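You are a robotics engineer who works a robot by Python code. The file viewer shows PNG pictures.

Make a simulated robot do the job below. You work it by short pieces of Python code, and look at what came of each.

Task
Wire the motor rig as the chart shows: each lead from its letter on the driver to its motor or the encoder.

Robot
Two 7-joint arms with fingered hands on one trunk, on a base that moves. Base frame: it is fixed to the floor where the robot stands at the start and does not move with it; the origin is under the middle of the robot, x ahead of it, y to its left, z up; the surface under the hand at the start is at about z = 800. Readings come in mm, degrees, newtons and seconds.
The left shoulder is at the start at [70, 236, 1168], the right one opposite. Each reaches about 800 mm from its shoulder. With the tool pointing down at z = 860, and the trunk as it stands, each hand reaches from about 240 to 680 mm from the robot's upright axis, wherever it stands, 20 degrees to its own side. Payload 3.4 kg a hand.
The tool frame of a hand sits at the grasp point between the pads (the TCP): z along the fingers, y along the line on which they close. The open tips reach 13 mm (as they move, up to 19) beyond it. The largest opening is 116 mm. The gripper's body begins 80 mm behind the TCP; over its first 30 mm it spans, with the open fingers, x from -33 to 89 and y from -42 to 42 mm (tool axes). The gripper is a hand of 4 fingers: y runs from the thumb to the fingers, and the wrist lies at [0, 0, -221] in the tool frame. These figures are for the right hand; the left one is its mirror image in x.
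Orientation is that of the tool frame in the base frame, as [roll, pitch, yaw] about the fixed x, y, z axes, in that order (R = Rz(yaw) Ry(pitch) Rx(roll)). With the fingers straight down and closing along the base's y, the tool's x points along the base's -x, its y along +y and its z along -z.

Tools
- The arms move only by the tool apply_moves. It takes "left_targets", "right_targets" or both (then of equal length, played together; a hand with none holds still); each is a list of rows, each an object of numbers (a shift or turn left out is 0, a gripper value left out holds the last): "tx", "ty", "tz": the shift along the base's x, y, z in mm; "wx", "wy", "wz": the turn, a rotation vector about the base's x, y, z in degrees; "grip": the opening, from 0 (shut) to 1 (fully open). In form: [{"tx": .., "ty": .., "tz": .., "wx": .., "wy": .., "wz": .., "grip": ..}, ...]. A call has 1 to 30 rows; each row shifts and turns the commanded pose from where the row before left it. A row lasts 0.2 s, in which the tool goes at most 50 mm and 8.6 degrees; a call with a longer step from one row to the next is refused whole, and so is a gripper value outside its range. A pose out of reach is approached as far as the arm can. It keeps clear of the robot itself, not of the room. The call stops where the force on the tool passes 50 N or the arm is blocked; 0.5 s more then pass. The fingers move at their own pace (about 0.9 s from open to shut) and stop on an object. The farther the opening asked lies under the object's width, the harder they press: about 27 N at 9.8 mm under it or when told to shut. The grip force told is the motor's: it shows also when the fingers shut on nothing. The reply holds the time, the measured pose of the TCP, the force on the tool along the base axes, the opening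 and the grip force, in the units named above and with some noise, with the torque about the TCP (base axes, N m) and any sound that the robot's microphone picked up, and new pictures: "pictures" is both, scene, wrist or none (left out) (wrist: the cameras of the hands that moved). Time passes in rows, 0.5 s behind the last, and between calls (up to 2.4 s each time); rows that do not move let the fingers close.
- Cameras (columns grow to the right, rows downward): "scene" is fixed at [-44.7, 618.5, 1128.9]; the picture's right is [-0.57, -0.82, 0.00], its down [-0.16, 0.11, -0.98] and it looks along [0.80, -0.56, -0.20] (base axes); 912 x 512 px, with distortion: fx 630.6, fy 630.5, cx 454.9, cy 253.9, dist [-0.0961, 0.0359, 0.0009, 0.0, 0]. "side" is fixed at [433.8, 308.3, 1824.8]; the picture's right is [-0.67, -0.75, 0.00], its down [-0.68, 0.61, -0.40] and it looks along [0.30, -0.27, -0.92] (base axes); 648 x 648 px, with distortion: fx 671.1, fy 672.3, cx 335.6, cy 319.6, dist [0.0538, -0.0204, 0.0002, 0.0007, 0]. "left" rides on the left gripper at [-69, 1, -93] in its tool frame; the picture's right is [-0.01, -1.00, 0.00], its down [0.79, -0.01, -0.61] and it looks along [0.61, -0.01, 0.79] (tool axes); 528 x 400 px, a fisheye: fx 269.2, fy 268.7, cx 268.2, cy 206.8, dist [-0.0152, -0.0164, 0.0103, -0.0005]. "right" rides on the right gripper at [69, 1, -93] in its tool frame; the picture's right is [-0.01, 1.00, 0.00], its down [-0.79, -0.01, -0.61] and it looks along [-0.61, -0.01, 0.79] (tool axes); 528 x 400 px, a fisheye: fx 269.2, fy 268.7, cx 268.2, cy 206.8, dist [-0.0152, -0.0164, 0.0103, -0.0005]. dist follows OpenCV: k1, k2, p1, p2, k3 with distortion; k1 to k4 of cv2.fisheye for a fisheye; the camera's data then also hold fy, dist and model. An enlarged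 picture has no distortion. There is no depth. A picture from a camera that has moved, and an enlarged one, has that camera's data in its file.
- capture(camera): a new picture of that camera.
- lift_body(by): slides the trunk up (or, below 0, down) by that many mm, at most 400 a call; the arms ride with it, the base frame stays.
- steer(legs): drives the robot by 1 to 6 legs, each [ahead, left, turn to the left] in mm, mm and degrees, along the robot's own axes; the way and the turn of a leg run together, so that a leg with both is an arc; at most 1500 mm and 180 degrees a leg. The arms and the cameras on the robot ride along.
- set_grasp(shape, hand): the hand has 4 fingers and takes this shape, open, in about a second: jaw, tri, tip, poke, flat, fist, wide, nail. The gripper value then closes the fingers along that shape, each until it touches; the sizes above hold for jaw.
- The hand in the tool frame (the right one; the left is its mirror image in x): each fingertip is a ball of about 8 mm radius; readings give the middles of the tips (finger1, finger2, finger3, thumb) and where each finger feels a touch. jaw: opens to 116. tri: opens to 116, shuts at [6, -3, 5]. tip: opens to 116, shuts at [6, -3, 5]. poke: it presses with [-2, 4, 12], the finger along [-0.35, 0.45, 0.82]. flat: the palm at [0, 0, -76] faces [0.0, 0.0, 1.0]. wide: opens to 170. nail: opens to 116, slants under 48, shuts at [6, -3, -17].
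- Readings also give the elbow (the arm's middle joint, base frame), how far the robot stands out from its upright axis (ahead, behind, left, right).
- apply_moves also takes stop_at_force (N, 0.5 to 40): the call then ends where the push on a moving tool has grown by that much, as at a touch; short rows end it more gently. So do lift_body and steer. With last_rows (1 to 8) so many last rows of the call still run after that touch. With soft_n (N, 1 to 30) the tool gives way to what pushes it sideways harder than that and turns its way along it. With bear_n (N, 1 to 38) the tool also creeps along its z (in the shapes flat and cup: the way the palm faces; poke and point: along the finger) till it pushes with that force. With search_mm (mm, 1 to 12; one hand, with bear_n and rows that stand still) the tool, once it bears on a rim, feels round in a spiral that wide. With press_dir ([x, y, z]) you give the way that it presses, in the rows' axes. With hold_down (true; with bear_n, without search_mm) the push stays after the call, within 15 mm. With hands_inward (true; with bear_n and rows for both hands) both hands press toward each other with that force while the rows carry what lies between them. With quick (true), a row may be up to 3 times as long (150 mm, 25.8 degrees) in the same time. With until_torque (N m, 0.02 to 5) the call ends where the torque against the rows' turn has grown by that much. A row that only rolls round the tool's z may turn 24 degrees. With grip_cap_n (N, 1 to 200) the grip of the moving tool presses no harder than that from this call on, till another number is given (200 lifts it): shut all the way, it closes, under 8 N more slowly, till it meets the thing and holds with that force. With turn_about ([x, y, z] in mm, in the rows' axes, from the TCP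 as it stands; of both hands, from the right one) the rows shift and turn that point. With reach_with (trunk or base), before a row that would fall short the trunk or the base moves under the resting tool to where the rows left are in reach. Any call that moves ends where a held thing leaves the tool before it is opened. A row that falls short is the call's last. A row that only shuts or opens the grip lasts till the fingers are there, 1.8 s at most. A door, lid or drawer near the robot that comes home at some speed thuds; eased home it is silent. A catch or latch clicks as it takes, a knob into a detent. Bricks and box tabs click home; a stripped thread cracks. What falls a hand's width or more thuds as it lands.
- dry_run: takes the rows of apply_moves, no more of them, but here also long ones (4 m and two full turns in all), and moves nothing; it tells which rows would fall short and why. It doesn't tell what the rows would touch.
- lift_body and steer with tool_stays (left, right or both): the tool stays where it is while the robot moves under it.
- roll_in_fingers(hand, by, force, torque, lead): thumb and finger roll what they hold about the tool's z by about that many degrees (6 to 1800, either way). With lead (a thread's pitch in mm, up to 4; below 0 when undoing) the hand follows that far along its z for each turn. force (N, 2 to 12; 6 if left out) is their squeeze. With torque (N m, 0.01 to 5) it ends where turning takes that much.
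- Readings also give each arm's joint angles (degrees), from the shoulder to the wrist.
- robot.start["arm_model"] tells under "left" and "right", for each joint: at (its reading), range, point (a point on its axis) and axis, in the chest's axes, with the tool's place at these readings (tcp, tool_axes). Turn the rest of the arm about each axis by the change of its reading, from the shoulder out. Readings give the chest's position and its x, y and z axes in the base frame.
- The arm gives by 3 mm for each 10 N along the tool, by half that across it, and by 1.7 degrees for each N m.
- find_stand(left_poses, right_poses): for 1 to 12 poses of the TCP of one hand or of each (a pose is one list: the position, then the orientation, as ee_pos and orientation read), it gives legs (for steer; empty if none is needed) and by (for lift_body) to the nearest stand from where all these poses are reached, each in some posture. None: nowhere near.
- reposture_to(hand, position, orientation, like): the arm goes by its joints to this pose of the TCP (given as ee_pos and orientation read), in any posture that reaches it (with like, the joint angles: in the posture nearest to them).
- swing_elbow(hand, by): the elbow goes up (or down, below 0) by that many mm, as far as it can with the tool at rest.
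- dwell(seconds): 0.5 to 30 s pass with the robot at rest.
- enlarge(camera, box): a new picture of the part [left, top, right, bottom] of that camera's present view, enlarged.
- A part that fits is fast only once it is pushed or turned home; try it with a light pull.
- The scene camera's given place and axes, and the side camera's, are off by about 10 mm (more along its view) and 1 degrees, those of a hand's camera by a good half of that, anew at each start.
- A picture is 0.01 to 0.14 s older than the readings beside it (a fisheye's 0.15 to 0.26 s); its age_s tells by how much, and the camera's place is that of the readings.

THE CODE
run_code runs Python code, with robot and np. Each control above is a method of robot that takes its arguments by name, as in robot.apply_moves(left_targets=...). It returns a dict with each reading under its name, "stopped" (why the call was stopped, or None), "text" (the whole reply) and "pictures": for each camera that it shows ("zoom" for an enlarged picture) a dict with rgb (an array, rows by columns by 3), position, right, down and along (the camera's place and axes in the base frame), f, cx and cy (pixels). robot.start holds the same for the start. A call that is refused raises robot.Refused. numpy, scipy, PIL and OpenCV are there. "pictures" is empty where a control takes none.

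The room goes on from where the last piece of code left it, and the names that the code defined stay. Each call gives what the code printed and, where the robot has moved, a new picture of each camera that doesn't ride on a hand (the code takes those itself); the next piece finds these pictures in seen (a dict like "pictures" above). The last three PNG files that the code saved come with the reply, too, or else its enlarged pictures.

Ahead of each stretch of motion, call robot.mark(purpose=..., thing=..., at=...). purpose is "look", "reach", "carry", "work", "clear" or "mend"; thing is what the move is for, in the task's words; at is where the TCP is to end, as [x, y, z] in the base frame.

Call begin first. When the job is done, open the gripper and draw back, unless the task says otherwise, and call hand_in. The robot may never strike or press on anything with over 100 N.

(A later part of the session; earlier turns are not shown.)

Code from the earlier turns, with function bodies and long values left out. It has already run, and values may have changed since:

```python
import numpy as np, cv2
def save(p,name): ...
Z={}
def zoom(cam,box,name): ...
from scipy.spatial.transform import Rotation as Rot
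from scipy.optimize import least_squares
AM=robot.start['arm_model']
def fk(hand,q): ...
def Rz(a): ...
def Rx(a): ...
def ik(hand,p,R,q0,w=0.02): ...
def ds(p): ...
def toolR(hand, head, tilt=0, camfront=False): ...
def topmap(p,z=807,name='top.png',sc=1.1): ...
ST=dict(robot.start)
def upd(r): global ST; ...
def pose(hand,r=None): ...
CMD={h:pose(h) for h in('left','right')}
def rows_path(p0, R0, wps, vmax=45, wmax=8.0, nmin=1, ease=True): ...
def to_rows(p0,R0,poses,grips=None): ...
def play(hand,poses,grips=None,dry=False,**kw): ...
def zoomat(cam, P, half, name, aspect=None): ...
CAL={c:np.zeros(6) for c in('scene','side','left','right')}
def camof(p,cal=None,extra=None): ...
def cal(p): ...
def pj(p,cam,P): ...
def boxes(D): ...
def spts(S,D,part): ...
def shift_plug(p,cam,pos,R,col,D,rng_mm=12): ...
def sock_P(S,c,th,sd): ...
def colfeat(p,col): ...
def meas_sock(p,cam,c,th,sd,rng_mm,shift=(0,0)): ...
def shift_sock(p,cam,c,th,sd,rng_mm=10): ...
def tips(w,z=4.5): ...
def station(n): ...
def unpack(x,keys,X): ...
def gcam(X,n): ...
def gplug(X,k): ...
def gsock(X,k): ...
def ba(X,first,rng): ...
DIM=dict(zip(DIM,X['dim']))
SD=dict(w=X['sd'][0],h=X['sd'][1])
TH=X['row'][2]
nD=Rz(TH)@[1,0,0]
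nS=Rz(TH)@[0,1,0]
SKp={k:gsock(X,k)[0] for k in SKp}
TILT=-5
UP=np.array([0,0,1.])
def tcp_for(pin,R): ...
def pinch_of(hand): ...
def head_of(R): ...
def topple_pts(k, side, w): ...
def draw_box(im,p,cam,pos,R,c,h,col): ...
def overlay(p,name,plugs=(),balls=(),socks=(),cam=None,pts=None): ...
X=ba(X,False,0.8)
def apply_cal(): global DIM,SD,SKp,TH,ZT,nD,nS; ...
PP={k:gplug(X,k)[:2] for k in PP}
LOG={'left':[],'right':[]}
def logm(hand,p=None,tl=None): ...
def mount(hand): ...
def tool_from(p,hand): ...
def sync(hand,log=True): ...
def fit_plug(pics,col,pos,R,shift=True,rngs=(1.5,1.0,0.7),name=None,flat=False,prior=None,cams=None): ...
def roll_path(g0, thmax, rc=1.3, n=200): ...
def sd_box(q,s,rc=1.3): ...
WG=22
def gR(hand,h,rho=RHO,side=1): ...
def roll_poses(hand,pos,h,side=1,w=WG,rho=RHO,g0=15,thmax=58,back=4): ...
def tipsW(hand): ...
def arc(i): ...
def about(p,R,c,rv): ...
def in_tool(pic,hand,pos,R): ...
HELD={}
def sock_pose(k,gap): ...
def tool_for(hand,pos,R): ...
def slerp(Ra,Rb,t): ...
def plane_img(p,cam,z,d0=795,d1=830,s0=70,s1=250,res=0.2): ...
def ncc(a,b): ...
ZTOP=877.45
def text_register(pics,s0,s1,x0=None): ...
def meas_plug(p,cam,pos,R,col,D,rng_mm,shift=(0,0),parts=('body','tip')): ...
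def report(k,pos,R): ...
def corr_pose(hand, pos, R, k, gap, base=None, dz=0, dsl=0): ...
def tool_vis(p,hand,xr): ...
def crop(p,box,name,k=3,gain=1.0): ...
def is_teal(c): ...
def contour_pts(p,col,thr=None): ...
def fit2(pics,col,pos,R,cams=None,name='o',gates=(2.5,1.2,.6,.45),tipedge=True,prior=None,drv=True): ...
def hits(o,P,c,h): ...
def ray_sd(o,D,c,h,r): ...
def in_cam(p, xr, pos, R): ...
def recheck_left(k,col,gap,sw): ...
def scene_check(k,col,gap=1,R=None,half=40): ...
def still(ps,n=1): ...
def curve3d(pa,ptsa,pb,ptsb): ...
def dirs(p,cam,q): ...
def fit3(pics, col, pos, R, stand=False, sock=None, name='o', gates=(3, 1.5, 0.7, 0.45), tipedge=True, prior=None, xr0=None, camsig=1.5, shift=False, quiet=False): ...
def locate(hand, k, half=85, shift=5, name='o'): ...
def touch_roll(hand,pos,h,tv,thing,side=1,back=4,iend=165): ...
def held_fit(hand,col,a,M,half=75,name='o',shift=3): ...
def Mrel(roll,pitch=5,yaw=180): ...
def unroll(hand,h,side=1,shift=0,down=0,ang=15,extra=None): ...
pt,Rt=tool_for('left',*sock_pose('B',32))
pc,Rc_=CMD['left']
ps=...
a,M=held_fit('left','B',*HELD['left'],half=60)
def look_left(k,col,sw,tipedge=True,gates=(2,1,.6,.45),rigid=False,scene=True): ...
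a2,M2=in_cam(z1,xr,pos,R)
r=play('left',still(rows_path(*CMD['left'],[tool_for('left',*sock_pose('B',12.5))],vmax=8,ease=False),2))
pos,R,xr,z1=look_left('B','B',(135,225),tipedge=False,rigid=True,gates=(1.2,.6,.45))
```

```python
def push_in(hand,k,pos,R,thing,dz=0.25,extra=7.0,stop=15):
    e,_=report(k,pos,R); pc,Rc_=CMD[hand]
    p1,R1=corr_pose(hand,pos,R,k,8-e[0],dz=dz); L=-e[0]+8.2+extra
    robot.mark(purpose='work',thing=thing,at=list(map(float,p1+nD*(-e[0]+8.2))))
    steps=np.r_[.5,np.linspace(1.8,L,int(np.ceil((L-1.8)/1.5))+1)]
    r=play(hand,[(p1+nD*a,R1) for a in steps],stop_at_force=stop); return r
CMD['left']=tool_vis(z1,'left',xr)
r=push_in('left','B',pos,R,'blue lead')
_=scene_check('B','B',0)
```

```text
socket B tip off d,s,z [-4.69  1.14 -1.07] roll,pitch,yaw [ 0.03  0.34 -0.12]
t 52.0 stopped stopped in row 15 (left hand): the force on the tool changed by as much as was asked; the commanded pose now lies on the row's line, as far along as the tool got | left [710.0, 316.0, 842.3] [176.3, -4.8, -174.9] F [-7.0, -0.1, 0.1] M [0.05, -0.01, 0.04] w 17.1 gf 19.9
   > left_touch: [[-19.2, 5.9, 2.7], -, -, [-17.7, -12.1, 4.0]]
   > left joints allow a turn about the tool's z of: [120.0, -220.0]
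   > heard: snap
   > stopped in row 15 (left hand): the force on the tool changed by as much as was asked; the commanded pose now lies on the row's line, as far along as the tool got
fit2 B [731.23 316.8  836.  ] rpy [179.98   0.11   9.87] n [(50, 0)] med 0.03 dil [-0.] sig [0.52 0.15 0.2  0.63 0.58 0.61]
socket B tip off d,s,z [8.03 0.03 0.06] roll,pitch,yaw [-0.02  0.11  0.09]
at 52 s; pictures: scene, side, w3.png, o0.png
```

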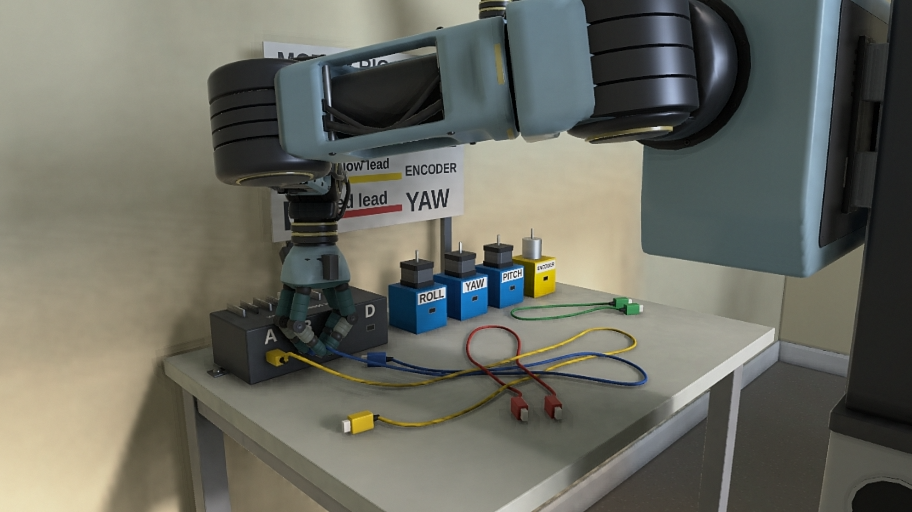

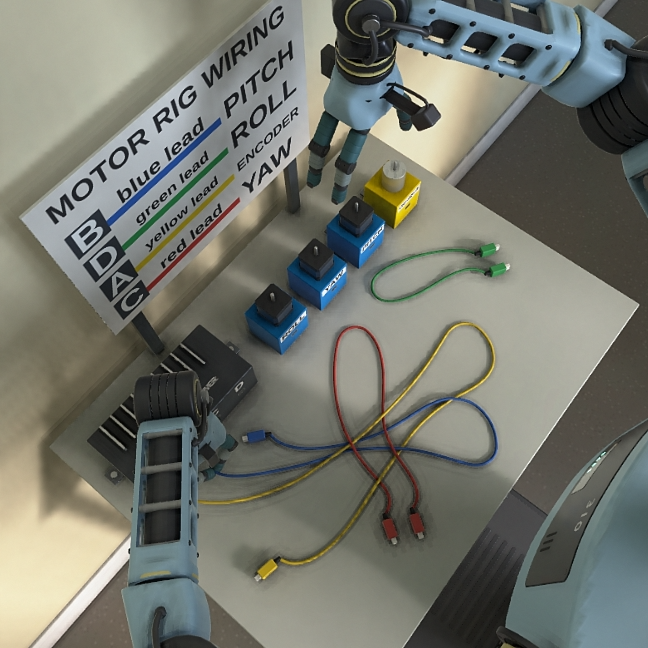

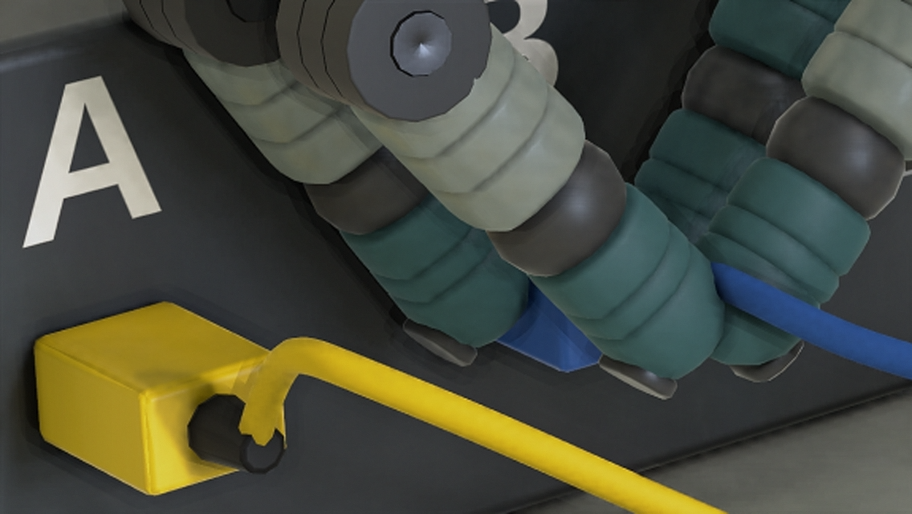

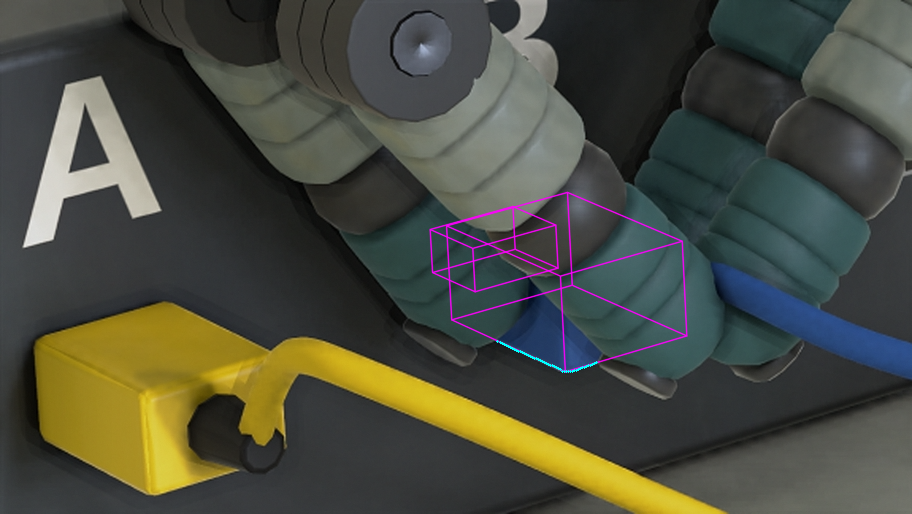

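```python
def pull_test(hand,target=3.5,k=2.1):
    F=-np.array(ST[hand+'_force'])@nD; L=(F+target)/k; pc,Rc_=CMD[hand]
    r=play(hand,[(pc-nD*a,Rc_) for a in (L*.5,L,L,L)]); print('pull %.1f N'%(np.array(r[hand+'_force'])@nD)); return r
r=pull_test('left'); _=scene_check('B','B',0)
def pick_pose(hand,pos,h,i=0):
    Rg,RP=roll_poses(hand,pos,h); return RP[i][0],Rg
def ins_pose(hand,k,gap=0):
    R=Rz(TH)@Rx(4)@toolR(hand,0,TILT,hand=='left'); return tcp_for(SKp[k]-nD*(16+gap)+UP*1,R),R
def eval_stand(hand,d0,s0,h0,items,lift=0,q0=None):
    o=d0*nD+s0*nS+UP*(1168+lift); Q=Rz(TH+h0); q=np.array(AM[hand]['at']) if q0 is None else q0
    for nm,(p,R),j7 in items:
        q=q.copy()
        if j7 is not None: q[6]=j7
        q,e=ik(hand,Q.T@(p-o),Q.T@R,q); w=fk(hand,q)[2][5]
        print('  ',nm,np.round(q),'err %.1f'%e,'wrist',np.round(w))
IT=[('B1',pick_pose('right',PP['B1'][0],61),100),('PITCH',ins_pose('right','PITCH'),130),('G1',pick_pose('right',PP['G1'][0],-112),-120),('ROLL',ins_pose('right','ROLL'),140),('D',ins_pose('right','D'),150),('C',ins_pose('right','C'),150),
    ('R2',pick_pose('right',PP['R2'][0],151),30),('R1',pick_pose('right',PP['R1'][0],151),30),('YAW',ins_pose('right','YAW'),140),('Y2',pick_pose('right',PP['Y2'][0],90),90),('ENC',ins_pose('right','ENC'),120)]
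for st in[(230,-15,15),(230,-15,25),(180,-15,25),(170,-60,30)]:
    print(st); eval_stand('right',*st,IT)
```

```text
t 53.0 stopped None | left [710.4, 315.6, 841.8] [176.3, -4.5, -174.9] F [4.0, 0.4, -1.4] M [0.01, -0.01, 0.03] w 17.1 gf 19.5
   > left_mean force: [3.13, 1.39, -0.65]
   > left_touch: [[-19.6, 6.5, 2.9], -, -, [-19.2, -12.3, 4.1]]
   > right_mean force: [0.06, -0.32, 0.25]
   > left joints allow a turn about the tool's z of: [120.0, -220.0]
pull 4.0 N
fit2 B [731.24 316.8  836.03] rpy [179.94   0.1    9.88] n [(51, 0)] med 0.04 dil [-0.] sig [0.51 0.15 0.21 0.63 0.59 0.62]
socket B tip off d,s,z [8.05 0.04 0.09] roll,pitch,yaw [-0.06  0.1   0.1 ]
(230, -15, 15)
   B1 [  82.   -1. -105.   67. -103.   87.  125.] err 0.0 wrist [ 468.   55. -129.]
   PITCH [  83.   70. -100.   95.  -87.   75.  130.] err 0.0 wrist [ 460. -379. -105.]
   G1 [  81.   94. -104.  100.  -76.   74. -132.] err 0.0 wrist [ 355. -507. -129.]
   ROLL [  85.   39. -102.   86.  -87.   74.  152.] err 0.0 wrist [ 512. -185. -105.]
   D [  83.   14. -100.   65.  -85.   76.  154.] err 0.0 wrist [ 544.  -64. -105.]
   C [ 82.   1. -99.  48. -84.  77. 151.] err 0.0 wrist [ 558.  -12. -105.]
   R2 [  74.   20. -111.  136. -137.   87.   87.] err 0.0 wrist [ 188.  -34. -129.]
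   R1 [  60.   20.  -97.  129. -140.   94.   72.] err 0.0 wrist [ 220.  -10. -129.]
   YAW [  61.   55.  -71.   94. -100.   86.  142.] err 0.0 wrist [ 486. -282. -105.]
   Y2 [  68.  -21.  -93.   63. -125.   96.  111.] err 0.0 wrist [ 346.  186. -129.]
   ENC [ 68.  79. -83.  89. -88.  78. 114.] err 0.0 wrist [ 434. -476. -105.]
(230, -15, 25)
   B1 [  83.   16. -104.   82. -104.   89.  134.] err 0.0 wrist [ 471.  -27. -129.]
   PITCH [  84.   88. -103.  104.  -88.   73.  130.] err 0.0 wrist [ 387. -453. -105.]
   G1 [  83.  111. -108.  104.  -77.   73. -135.] err 0.0 wrist [ 261. -560. -129.]
   ROLL [  86.   56. -104.   99.  -88.   72.  156.] err 0.0 wrist [ 472. -271. -105.]
   D [  85.   33. -101.   81.  -86.   73.  162.] err 0.0 wrist [ 525. -158. -105.]
   C [  84.   21. -101.   69.  -84.   74.  161.] err 0.0 wrist [ 547. -109. -105.]
   R2 [  71.   28. -111.  142. -141.   92.   94.] err 0.0 wrist [ 179.  -66. -129.]
   R1 [  56.   30.  -95.  136. -144.   97.   78.] err 0.0 wrist [ 215.  -48. -129.]
   YAW [ 60.  74. -75. 105. -95.  79. 145.] err 0.0 wrist [ 430. -362. -105.]
   Y2 [  70.   -7.  -93.   76. -121.   97.  120.] err 0.0 wrist [ 373.  123. -129.]
   ENC [ 75.  97. -95.  96. -84.  73. 112.] err 0.0 wrist [ 345. -544. -105.]
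(180, -15, 25)
   B1 [  83.   14. -104.   71. -103.   86.  124.] err 0.0 wrist [ 516.  -48. -129.]
   PITCH [  83.   80. -101.   90.  -85.   74.  124.] err 0.0 wrist [ 432. -474. -105.]
   G1 [  81.  102. -106.   93.  -73.   74. -137.] err 0.0 wrist [ 306. -582. -129.]
   ROLL [  86.   51. -103.   85.  -84.   73.  147.] err 0.0 wrist [ 517. -292. -105.]
   D [  84.   27. -101.   65.  -82.   74.  151.] err 0.0 wrist [ 570. -179. -105.]
   C [  83.   15. -100.   50.  -81.   76.  149.] err 0.0 wrist [ 593. -130. -105.]
   R2 [  74.   37. -109.  140. -138.   85.   84.] err 0.0 wrist [ 224.  -87. -129.]
   R1 [  63.   36.  -96.  132. -138.   89.   73.] err 0.0 wrist [ 261.  -69. -129.]
   YAW [ 65.  67. -77.  91. -93.  81. 137.] err 0.0 wrist [ 475. -383. -105.]
   Y2 [  73.   -5.  -94.   70. -119.   93.  113.] err 0.0 wrist [ 419.  101. -129.]
   ENC [ 73.  88. -92.  82. -83.  75. 108.] err 0.0 wrist [ 390. -565. -105.]
(170, -60, 30)
   B1 [  83.   12. -104.   63. -101.   86.  123.] err 0.0 wrist [ 541.  -59. -129.]
   PITCH [  83.   82. -101.   93.  -85.   74.  129.] err 0.0 wrist [ 421. -476. -105.]
   G1 [  82.  106. -107.   98.  -74.   72. -132.] err 0.0 wrist [ 286. -572. -129.]
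   ROLL [  86.   51. -104.   83.  -84.   72.  150.] err 0.0 wrist [ 521. -302. -105.]
   D [  84.   26. -101.   60.  -81.   74.  152.] err 0.0 wrist [ 583. -194. -105.]
   C [  83.   12. -100.   41.  -79.   76.  147.] err 0.0 wrist [ 610. -147. -105.]
   R2 [  75.   34. -108.  135. -134.   84.   87.] err 0.0 wrist [ 247.  -72. -129.]
   R1 [  65.   33.  -95.  127. -136.   89.   75.] err 0.0 wrist [ 285.  -58. -129.]
   YAW [ 65.  68. -77.  91. -93.  80. 142.] err 0.0 wrist [ 471. -389. -105.]
   Y2 [  74.   -8.  -94.   59. -117.   91.  110.] err 0.0 wrist [ 457.   99. -129.]
   ENC [ 75.  92. -95.  87. -83.  74. 113.] err 0.0 wrist [ 370. -563. -105.]
at 53 s; pictures: scene, side, w3.png, o0.png
```

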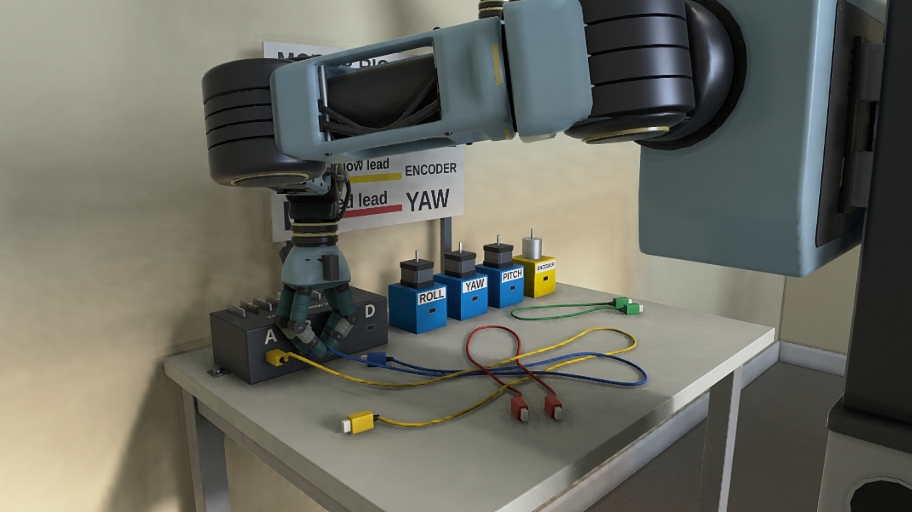

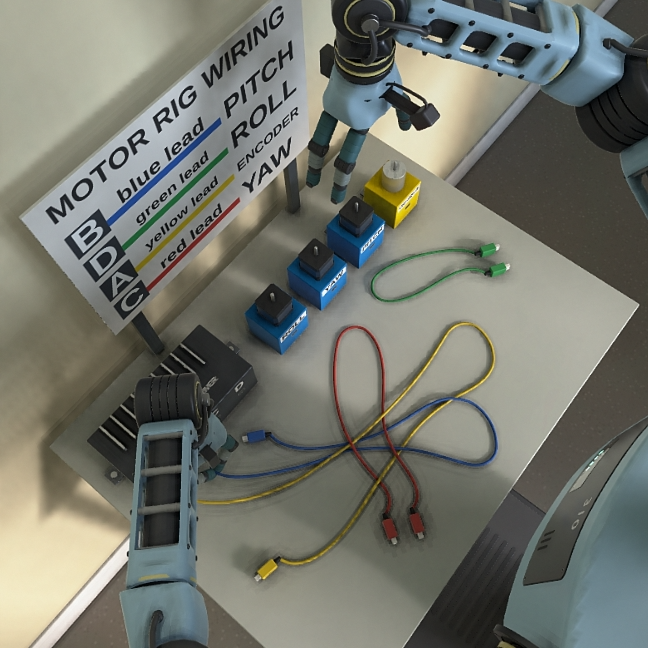

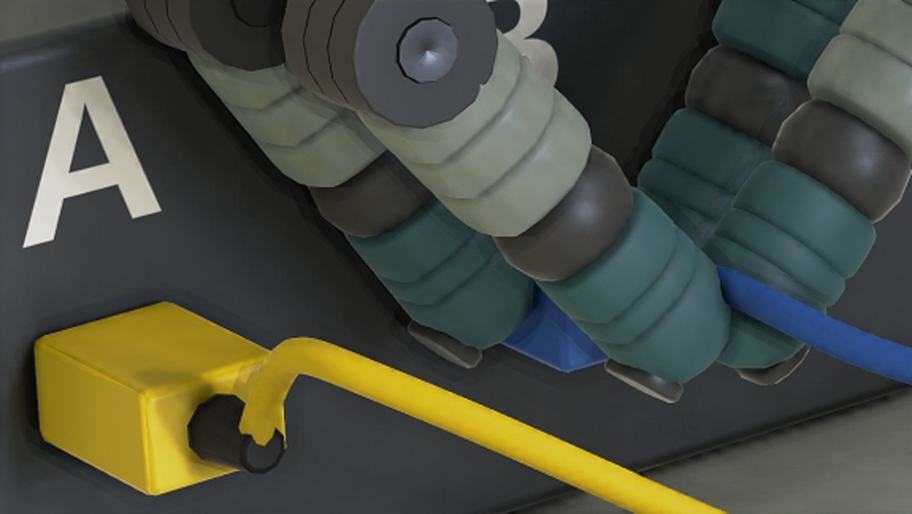

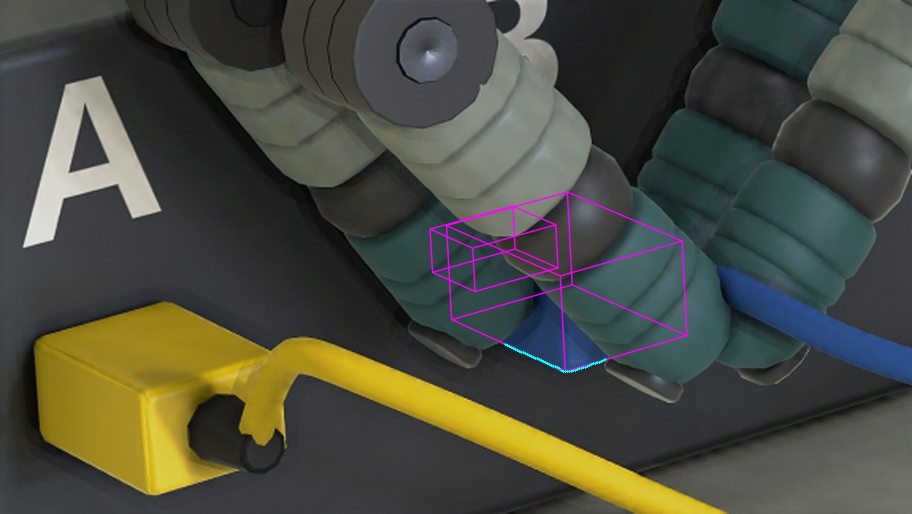

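```python
for st in[(160,-35,25)]:
    print(st); eval_stand('right',*st,IT)
def release(hand,thing,up=50,w=30):
    pc,Rc_=CMD[hand]; robot.mark(purpose='clear',thing=thing,at=list(map(float,pc+UP*up-nD*8)))
    return [(pc+nD*1.5,Rc_),(pc+nD*1.0,Rc_),(pc-nD*1+UP*8,Rc_),(pc-nD*3+UP*26,Rc_),(pc-nD*8+UP*up,Rc_)]
ps=release('left','blue lead')
x,y,hd=ST['robot x, y, heading']; park=np.array([x,y,0])+Rz(hd)@[335,255,1110]
robot.mark(purpose='clear',thing='blue lead',at=list(map(float,park)))
ps+=rows_path(*ps[-1],[(park,toolR('left',hd,0,True))],vmax=45,ease=True)
r=play('left',ps,[30/116]*len(ps)); print(r['left_joint angles'],r['left_elbow'],r['stands out'])
def side_map(name='top.png'):
    topmap(cal(dict(robot.capture(camera='side')['pictures']['side'],cam='side')),805,name)
side_map()
zoomat('scene',SKp['B']-nD*50-nS*20,90,'b');
```

```text
(160, -35, 25)
   B1 [  82.    8. -104.   59. -102.   85.  118.] err 0.0 wrist [ 542.  -38. -129.]
   PITCH [  83.   74. -100.   85.  -84.   75.  124.] err 0.0 wrist [ 459. -464. -105.]
   G1 [  80.   97. -104.   90.  -72.   74. -135.] err 0.0 wrist [ 333. -572. -129.]
   ROLL [  85.   45. -102.   76.  -83.   74.  144.] err 0.0 wrist [ 544. -282. -105.]
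   D [  83.   20. -100.   52.  -81.   76.  145.] err 0.0 wrist [ 596. -169. -105.]
   C [ 81.   2. -99.  27. -79.  78. 138.] err 0.0 wrist [ 619. -120. -105.]
   R2 [  76.   35. -108.  135. -135.   82.   81.] err 0.0 wrist [ 251.  -77. -129.]
   R1 [  66.   33.  -96.  127. -135.   86.   71.] err 0.0 wrist [ 287.  -60. -129.]
   YAW [ 66.  61. -76.  84. -94.  82. 136.] err 0.0 wrist [ 501. -373. -105.]
   Y2 [  74.  -10.  -94.   59. -118.   91.  107.] err 0.0 wrist [ 445.  111. -129.]
   ENC [ 72.  82. -89.  78. -83.  77. 109.] err 0.0 wrist [ 417. -555. -105.]
t 56.8 stopped None | left [518.5, 335.4, 1109.6] [180.0, 0.1, -170.2] F [0.0, -0.3, -0.4] M [0.02, 0.02, 0.01] w 31.0 gf 0.2
   > left joints allow a turn about the tool's z of: [140.0, -200.0]
[105.9, 70.9, -73.2, 127.5, -65.5, 111.2, -28.1] [320.1, 539.9, 1209.9] [592.0, 263.0, 554.0, 404.0]
at 57 s; pictures: scene, side, top.png, b.png
```

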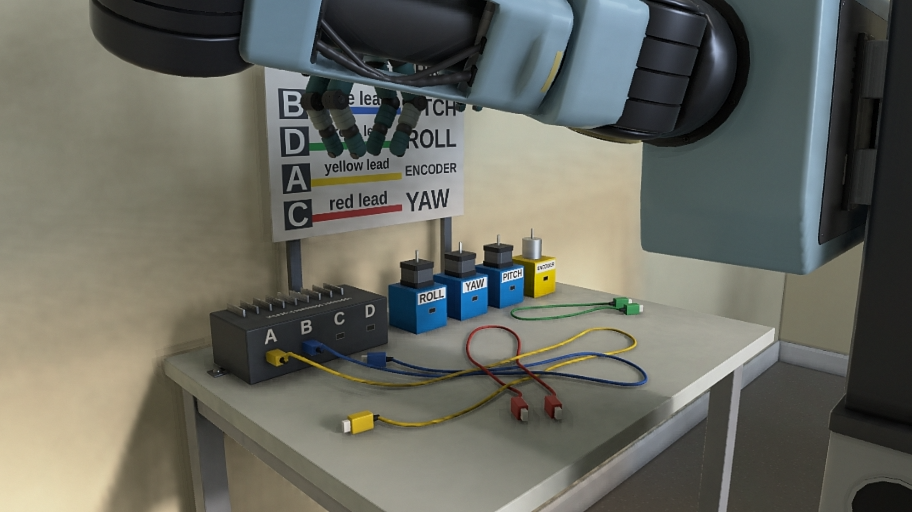

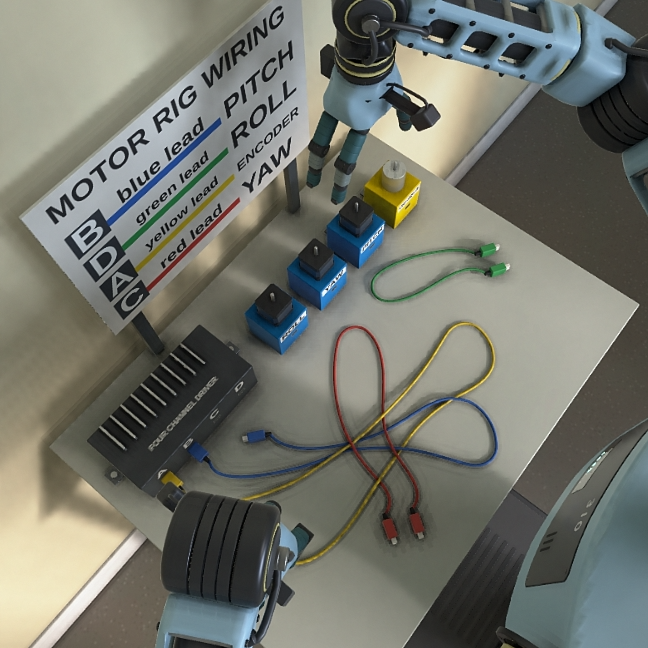

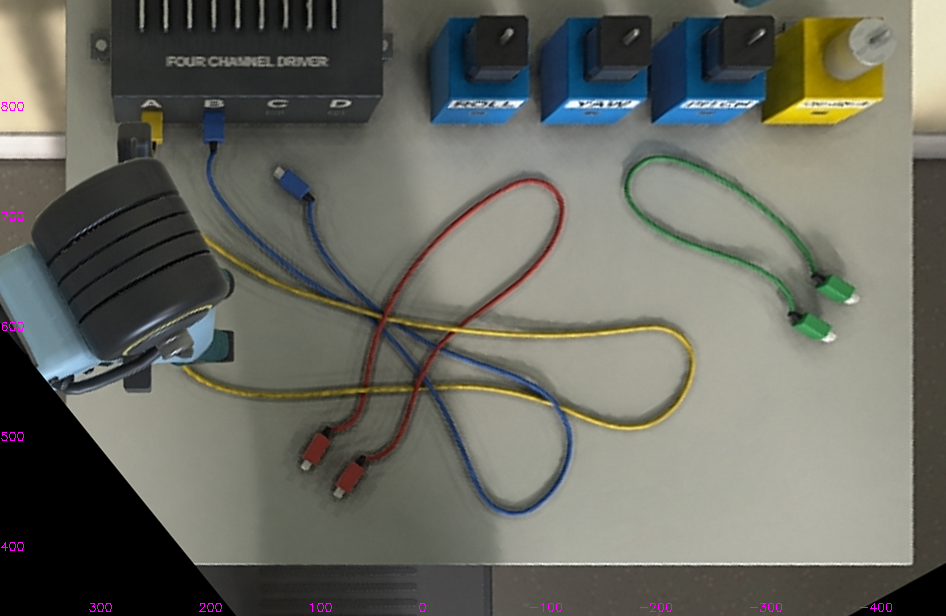

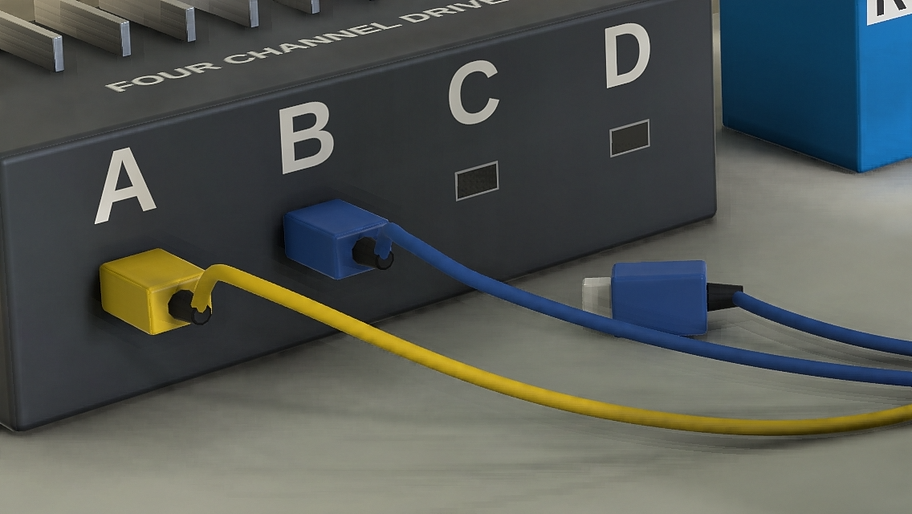

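```python
def plist(p,R): return [float(v) for v in np.r_[p,Rot.from_matrix(R).as_euler('xyz',degrees=True)]]
r=robot.find_stand(right_poses=[plist(*it[1]) for it in IT]); print(r['text'])
x,y,hd=ST['robot x, y, heading']
def as_if(st,p,R):
    # a pose as seen from another stand, put before the present stand
    d0,s0,h0=st; o=d0*nD+s0*nS; Q=Rz(hd)@Rz(TH+h0).T; return np.array([x,y,0])+Q@(p-o),Q@R
for st in[(190,-30,22),(175,-30,22),(160,-30,24)]:
    for nm in('R2','C','Y2'):
        it=[i for i in IT if i[0]==nm][0]; p,R=as_if(st,*it[1]); p0,R0=pose('right')
        ps=[(p+UP*60,slerp(R0,R,1)),(p-UP*12,R)]
        r=robot.dry_run(right_targets=to_rows(p0,R0,ps)); print(st,nm,r['text'][:400])
```

```text
legs: [[75.0, 0.0, 0.0], [0.0, 0.0, 30.0]]
by: 100.0
(190, -30, 22) R2 every row is in reach
right fingertips at the last pose, as now bent (base frame): [[484.0, -20.0, 794.0], [461.0, 10.0, 791.0], [559.0, 90.0, 830.0], [582.0, 60.0, 833.0]]
(190, -30, 22) C every row is in reach
right fingertips at the last pose, as now bent (base frame): [[806.0, 137.0, 833.0], [843.0, 129.0, 830.0], [816.0, 0.0, 821.0], [779.0, 8.0, 824.0]]
(190, -30, 22) Y2 every row is in reach
right fingertips at the last pose, as now bent (base frame): [[593.0, 199.0, 794.0], [608.0, 234.0, 791.0], [726.0, 187.0, 830.0], [711.0, 152.0, 833.0]]
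(175, -30, 22) R2 every row is in reach
right fingertips at the last pose, as now bent (base frame): [[499.0, -23.0, 794.0], [476.0, 7.0, 791.0], [574.0, 87.0, 830.0], [597.0, 57.0, 833.0]]
(175, -30, 22) C every row is in reach
right fingertips at the last pose, as now bent (base frame): [[821.0, 134.0, 833.0], [858.0, 126.0, 830.0], [830.0, -3.0, 821.0], [793.0, 5.0, 824.0]]
(175, -30, 22) Y2 every row is in reach
right fingertips at the last pose, as now bent (base frame): [[608.0, 196.0, 794.0], [623.0, 231.0, 791.0], [740.0, 183.0, 830.0], [725.0, 149.0, 833.0]]
(160, -30, 24) R2 every row is in reach
right fingertips at the last pose, as now bent (base frame): [[512.0, -36.0, 794.0], [490.0, -5.0, 791.0], [590.0, 71.0, 830.0], [612.0, 40.0, 833.0]]
(160, -30, 24) C every row is in reach
right fingertips at the last pose, as now bent (base frame): [[839.0, 109.0, 833.0], [876.0, 100.0, 830.0], [844.0, -27.0, 821.0], [807.0, -18.0, 824.0]]
(160, -30, 24) Y2 every row is in reach
right fingertips at the last pose, as now bent (base frame): [[628.0, 179.0, 794.0], [645.0, 213.0, 791.0], [760.0, 162.0, 830.0], [744.0, 128.0, 833.0]]
at 57 s; pictures: scene, side
```

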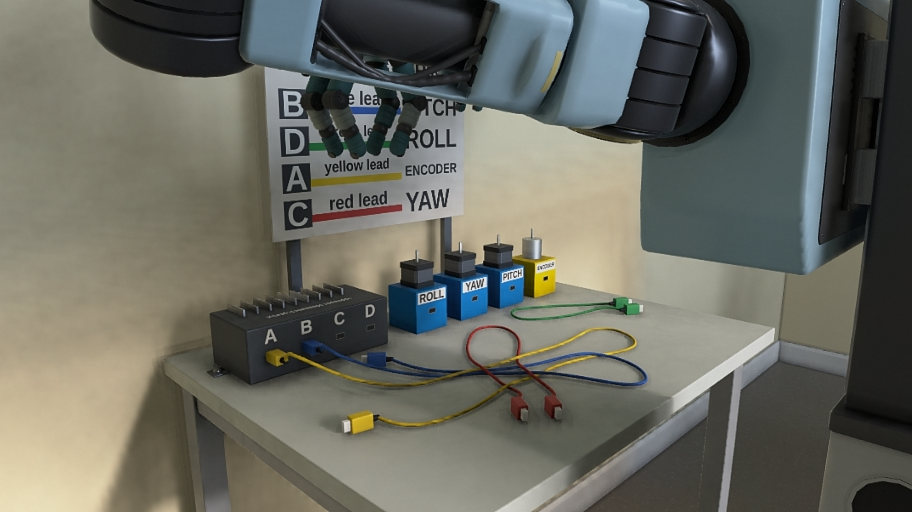

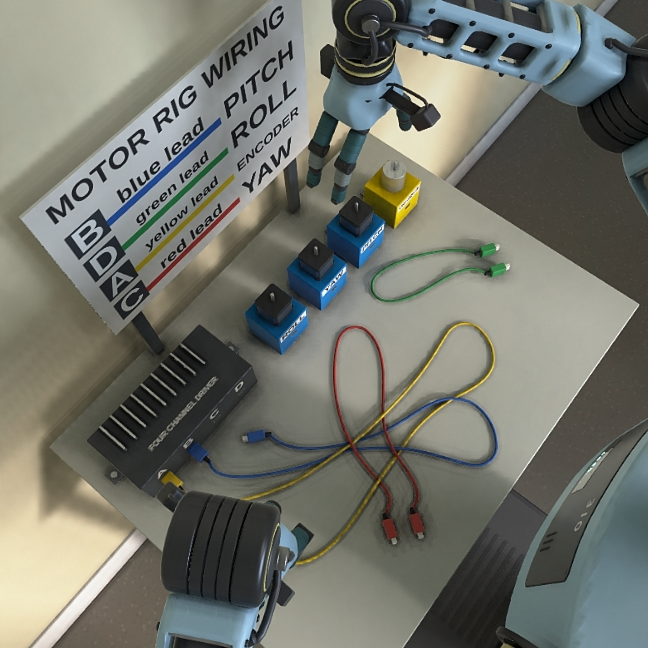

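```python
def refit_fixed(k,cams=('side','scene'),shift=6,stand=True,name=None):
    pics=[zoomat(c,PP[k][0],42,'f_'+c) for c in cams]
    pos,R,_=fit3(pics,k[0],*PP[k],stand=stand,shift=shift,name=name,gates=(2,1,.6,.45)); print(k,'moved',pos-PP[k][0],ds(pos),head_of(R)-TH); PP[k]=(pos,R)
for k in('R1','R2'): refit_fixed(k)
refit_fixed('B1',('side',))
def drive_to(d0,s0,h0):
    c=np.array(ST['chest position']); ax=np.array(ST['chest axes'][0]); h=np.degrees(np.arctan2(ax[1],ax[0])); cur=c*[1,1,0]-Rz(h)@[2.5,0,0]
    tgt=d0*nD+s0*nS; dth=TH+h0-h; th=np.radians(dth); M=np.array([[np.sin(th),-(1-np.cos(th))],[1-np.cos(th),np.sin(th)]])/th
    v=np.linalg.solve(M,(Rz(-h)@(tgt-cur))[:2]); print(v,dth)
    r=upd(robot.steer(legs=[[float(v[0]),float(v[1]),float(dth)]])); print(r['stopped'],r['robot x, y, heading'],ds(np.array(r['chest position'])))
    for hh in CMD: CMD[hh]=pose(hh)
    return r
hR=head_of(PP['R2'][1]); Rg,RP=roll_poses('right',PP['R2'][0],hR)
robot.mark(purpose='reach',thing='red lead',at=list(map(float,RP[0][0])))
r=drive_to(185,-30,22); print(r['right_ee_pos'],r['right_orientation'],r['left_elbow']); logm('right')
```

```text
fit3 R [468.33 175.95 810.73] rpy [ 89.75  -0.13 158.06] n [(182, 14), (233, 95)] [] med 0.03 xr [ 0. -0.  0.  0.  0.  0.] dil [0.56 0.49] sig [0.05 0.04 0.06 0.29 0.15 0.22 3.   3.   3.  ]
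R1 moved [ 0.46 -0.39 -0.15] [491.42  93.81 810.73] 148.2788660213308
fit3 R [448.38 141.81 810.78] rpy [ 89.99  -0.12 155.69] n [(183, 7), (254, 94)] [] med 0.04 xr [-0. -0.  0. -0.  0.  0.] dil [0.55 0.23] sig [0.04 0.04 0.05 0.29 0.14 0.21 3.   3.   3.  ]
R2 moved [ 0.21  0.61 -0.1 ] [465.95  63.56 810.78] 145.90683746224067
fit3 B [699.65 236.41 810.86] rpy [90.08 -0.21 60.33] n [(197, 0)] [] med 0.03 xr [0. 0. 0. 0. 0. 0.] dil [-0.06] sig [0.06 0.04 0.19 0.4  0.23 0.41 3.   3.   3.  ]
B1 moved [-0.07  0.07 -0.01] [729.64 114.09 810.86] 50.54435133475373
[-50.88 -11.43] 21.90249046745784
None [182.2, 1.3, 31.8] [ 184.88  -30.05 1170.4 ]
[738.8, 136.0, 1161.3] [-179.8, -0.1, -148.4] [83.6, 510.0, 1211.9]
at 59 s; pictures: scene, side, f_scene.png, f_side.png
```

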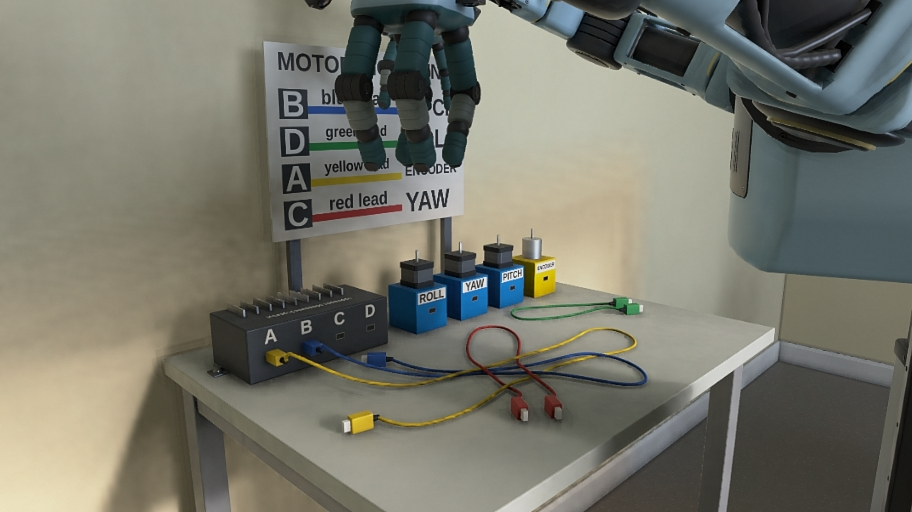

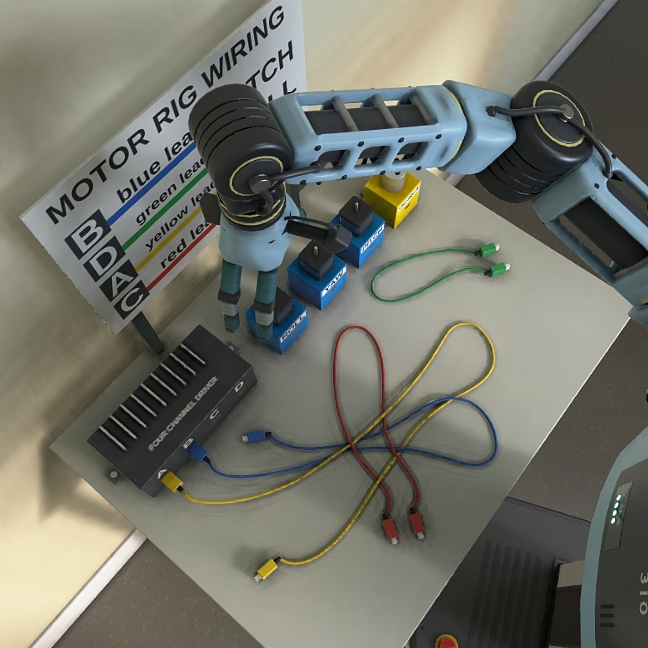

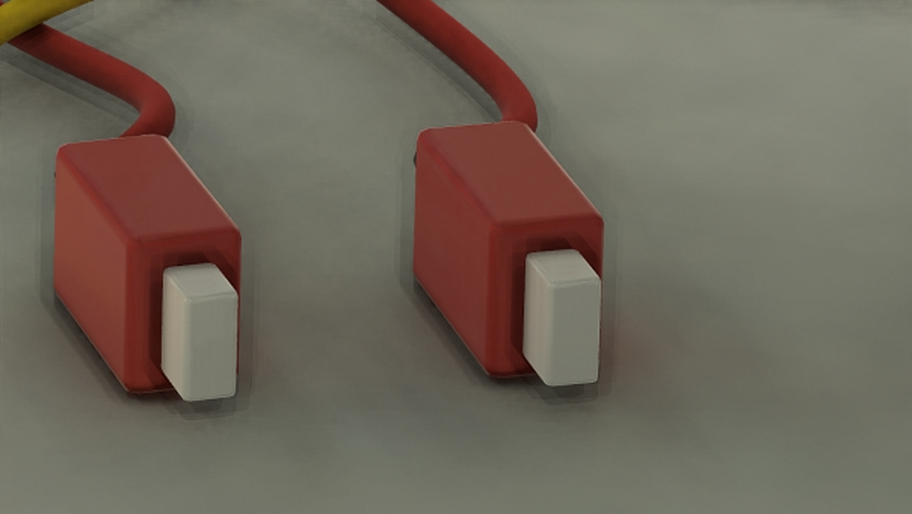

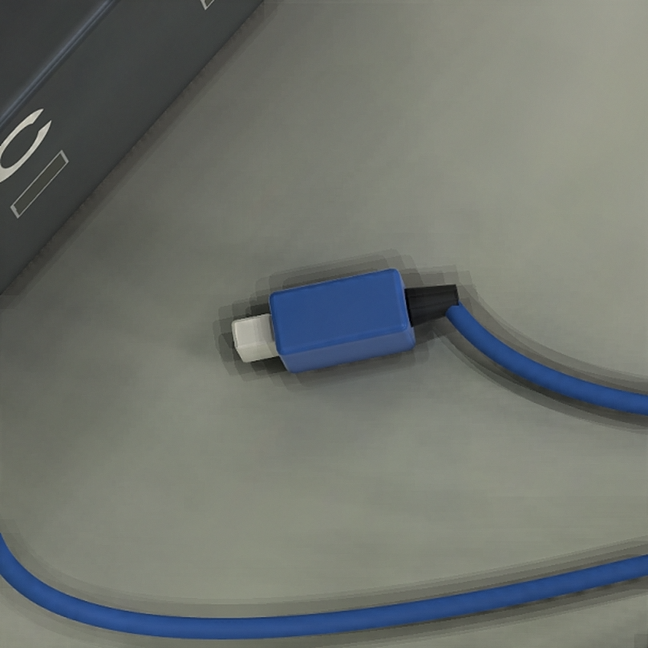

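```python
r=upd(robot.set_grasp(shape='tip',hand='right')); logm('right')
CMD['right']=tool_from(logm('right'),'right')
ps=still(rows_path(*CMD['right'],[(RP[0][0]+UP*60,Rg)],vmax=45,wmax=8.3),2); print(len(ps))
r=play('right',ps,[WG/116]*len(ps)); logm('right'); print(r['right_joint angles'],r['right_fingertips'])
zoomat('right',(PP['R1'][0]+PP['R2'][0])/2,75,'r4_R'); zoomat('right',PP['Y2'][0],50,'r4_Y')
z=zoom('right',[150,90,390,330],'r4_f'); z['cam']='right'; z['tool']=pose('right')
```

```text
18
t 64.0 stopped None | right [461.3, 118.9, 888.0] [-163.2, -4.6, -25.8] F [-0.4, -0.6, 0.0] M [-0.03, 0.03, -0.01] w 21.4 gf 0.1
   > left_mean force: [0.09, -0.03, -0.01]
   > right_mean force: [0.2, 0.0, -0.18]
   > right joints allow a turn about the tool's z of: [120.0, -290.0]
[93.4, 29.1, -109.6, 141.5, -120.2, 78.9, 84.0] [[19.1, 19.2, 5.3], [-18.9, 19.0, 4.9], [-19.2, -18.5, 4.5], [18.6, -19.0, 5.4]]
at 64 s; pictures: scene, side, r4_R.png, r4_Y.png, r4_f.png
```

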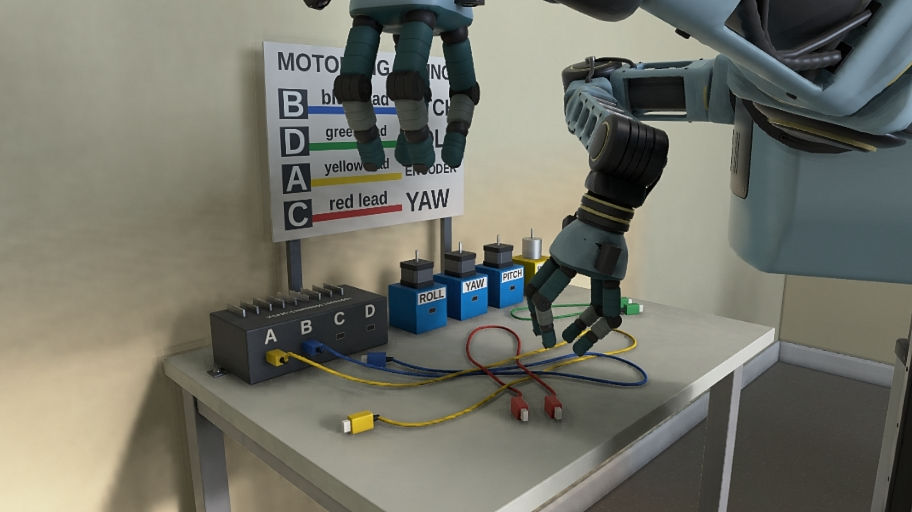

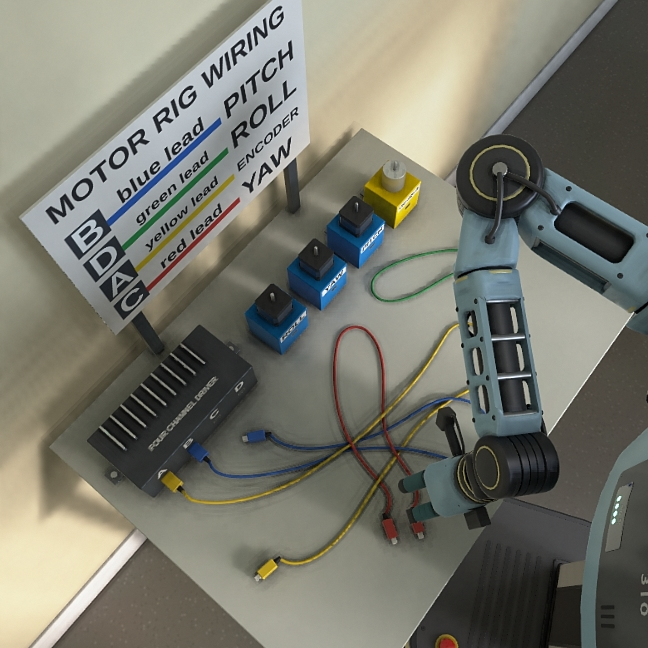

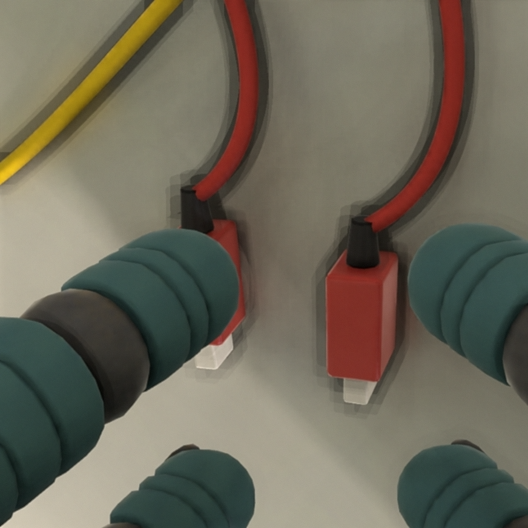

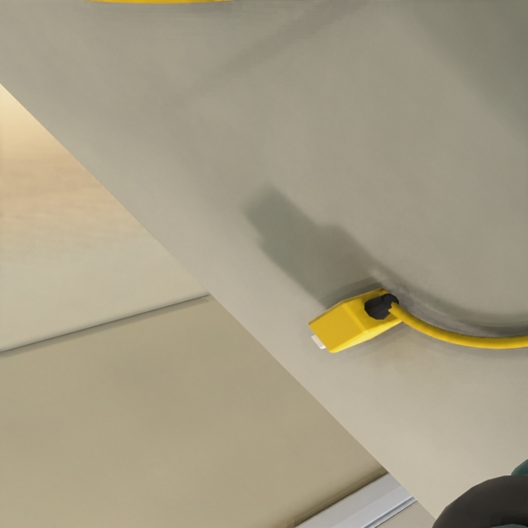

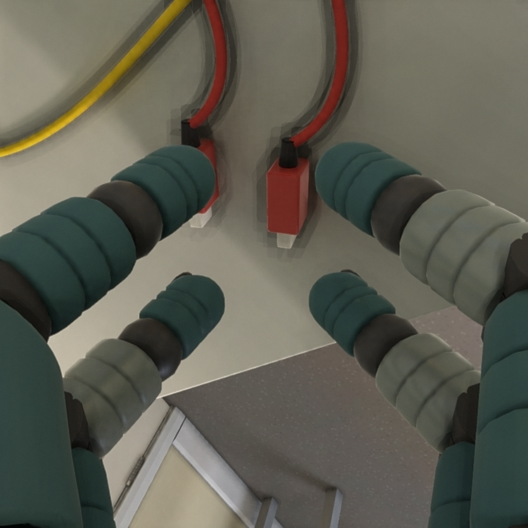

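```python
refit_fixed('Y2',('side','scene'))
def cal_right(views,fing):
    sts={}
    for n,k in views: sts.setdefault(station(n),len(sts))
    x=np.r_[CAL['right'],np.zeros(3*len(sts))]
    for it,rng in enumerate((1.5,1.2,.7)):
        gc=lambda x,n:camof(Z[n],x[:6],np.r_[x[6+3*sts[station(n)]:9+3*sts[station(n)]],0,0,0])
        ME=[];MS=[]
        for n,k in views:
            cam=gc(x,n)
            if isinstance(k,tuple):
                col,pos,R=k; sh=shift_plug(Z[n],cam,pos,R,col,DIM,8)[0] if it==0 else np.zeros(2)
                ME+=[(n,pos,R)+m for m in meas_plug(Z[n],cam,pos,R,col,DIM,rng,sh)]
            else:
                MS.append((n,k)+meas_sock(Z[n],cam,SKp[k],TH,SD,rng*.7,shift_sock(Z[n],cam,SKp[k],TH,SD,4)[0] if it==0 else np.zeros(2)))
        def f(x,rep=False):
            o=[]
            for n,pos,R,part,S,m,nn,sc in ME:
                if len(S): o.append(((pj(Z[n],gc(x,n),spts(S,DIM,part)@R.T+pos)-m)*nn).sum(1)/sc/.4)
            for n,k,S,m,nn,sc in MS:
                if len(S): o.append(((pj(Z[n],gc(x,n),sock_P(S,SKp[k],TH,SD))-m)*nn).sum(1)/sc/.4)
            if rep: print([round(float(np.median(np.abs(e))*.4),2) for e in o])
            for n,Pt,uv in fing:
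                tp,tR=tool_from(Z[n],'right'); P=tp+tR@Pt; cam=camof(Z[n],x[:6])
                e=(pj(Z[n],cam,P[None])[0]-uv)*((P-cam[0])@cam[1][2])/Z[n]['f']; o.append(np.repeat(e/[.6,1.2],2))
                if rep: print(e)
            o.append(np.repeat(x[6:]/1.0/2,4)); o.append(x[:6]/[6,6,6,1,1,1]); return np.concatenate(o)
        s=least_squares(f,x,loss='soft_l1'); x=s.x
    f(x,True); print(x); return x[:6]
VIEWS=[('r2',('G',)+gplug(X,'G1')[:2]),('r2',('G',)+gplug(X,'G2')[:2]),('r1','YAW'),('r1','PITCH'),('r3_D',('B',)+gplug(X,'B1')[:2]),('r3_D',('B',)+gplug(X,'B2')[:2]),('r4_R',('R',)+PP['R2']),('r4_Y',('Y',)+PP['Y2'])]
T=tips(22); tp,tR=tool_from(Z['r4_f'],'right'); print(pj(Z['r4_f'],camof(Z['r4_f']),T@tR.T+tp),mount('right')[0],[a for a,b in LOG['right']])
FING=[('r4_f',T[2],(181,178)),('r4_f',T[1],(350,177)),('r4_f',T[3],(196,302)),('r4_f',T[0],(338,301))]
CAL['right']=cal_right(VIEWS,FING)
overlay(Z['r4_f'],'a',[PP['R1'],PP['R2']],T@tR.T+tp)
```

```text
fit3 Y [542.82 341.29 810.71] rpy [90.08 -0.21 89.26] n [(176, 0), (345, 66)] [] med 0.04 xr [-0. -0. -0. -0. -0. -0.] dil [0.98 1.57] sig [0.04 0.03 0.04 0.36 0.21 0.19 3.   3.   3.  ]
Y2 moved [ 0.02  0.11 -0.16] [592.92 244.09 810.71] 79.4762925020998
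[[346.39 293.19]
 [361.86 166.33]
 [192.59 169.1 ]
 [205.8  295.43]] [ 68.88   0.38 -92.27] [array([ 68.26,   1.14, -91.98]), array([ 69.08,   0.5 , -93.18]), array([ 69.94,   1.52, -91.28]), array([ 68.69,   0.08, -92.68]), array([ 68.69,   0.08, -92.68]), array([ 68.63,  -1.03, -91.8 ])]
[0.08, 0.13, 0.06, 0.08, 0.17, 0.11, 0.14, 0.06, 0.07, 0.09, 0.12, 0.18, 0.05, 0.06]
[ 0.23 -0.32]
[ 0.03 -0.66]
[ 0.29 -0.26]
[-0.3  -0.49]
[-1.5  -0.69 -6.6  -0.15  0.15 -0.4  -0.95  1.55  0.52 -0.13  4.37 -0.2
 -0.4  -0.93 -1.01]
at 64 s; pictures: f_side.png, f_scene.png, a.png
```

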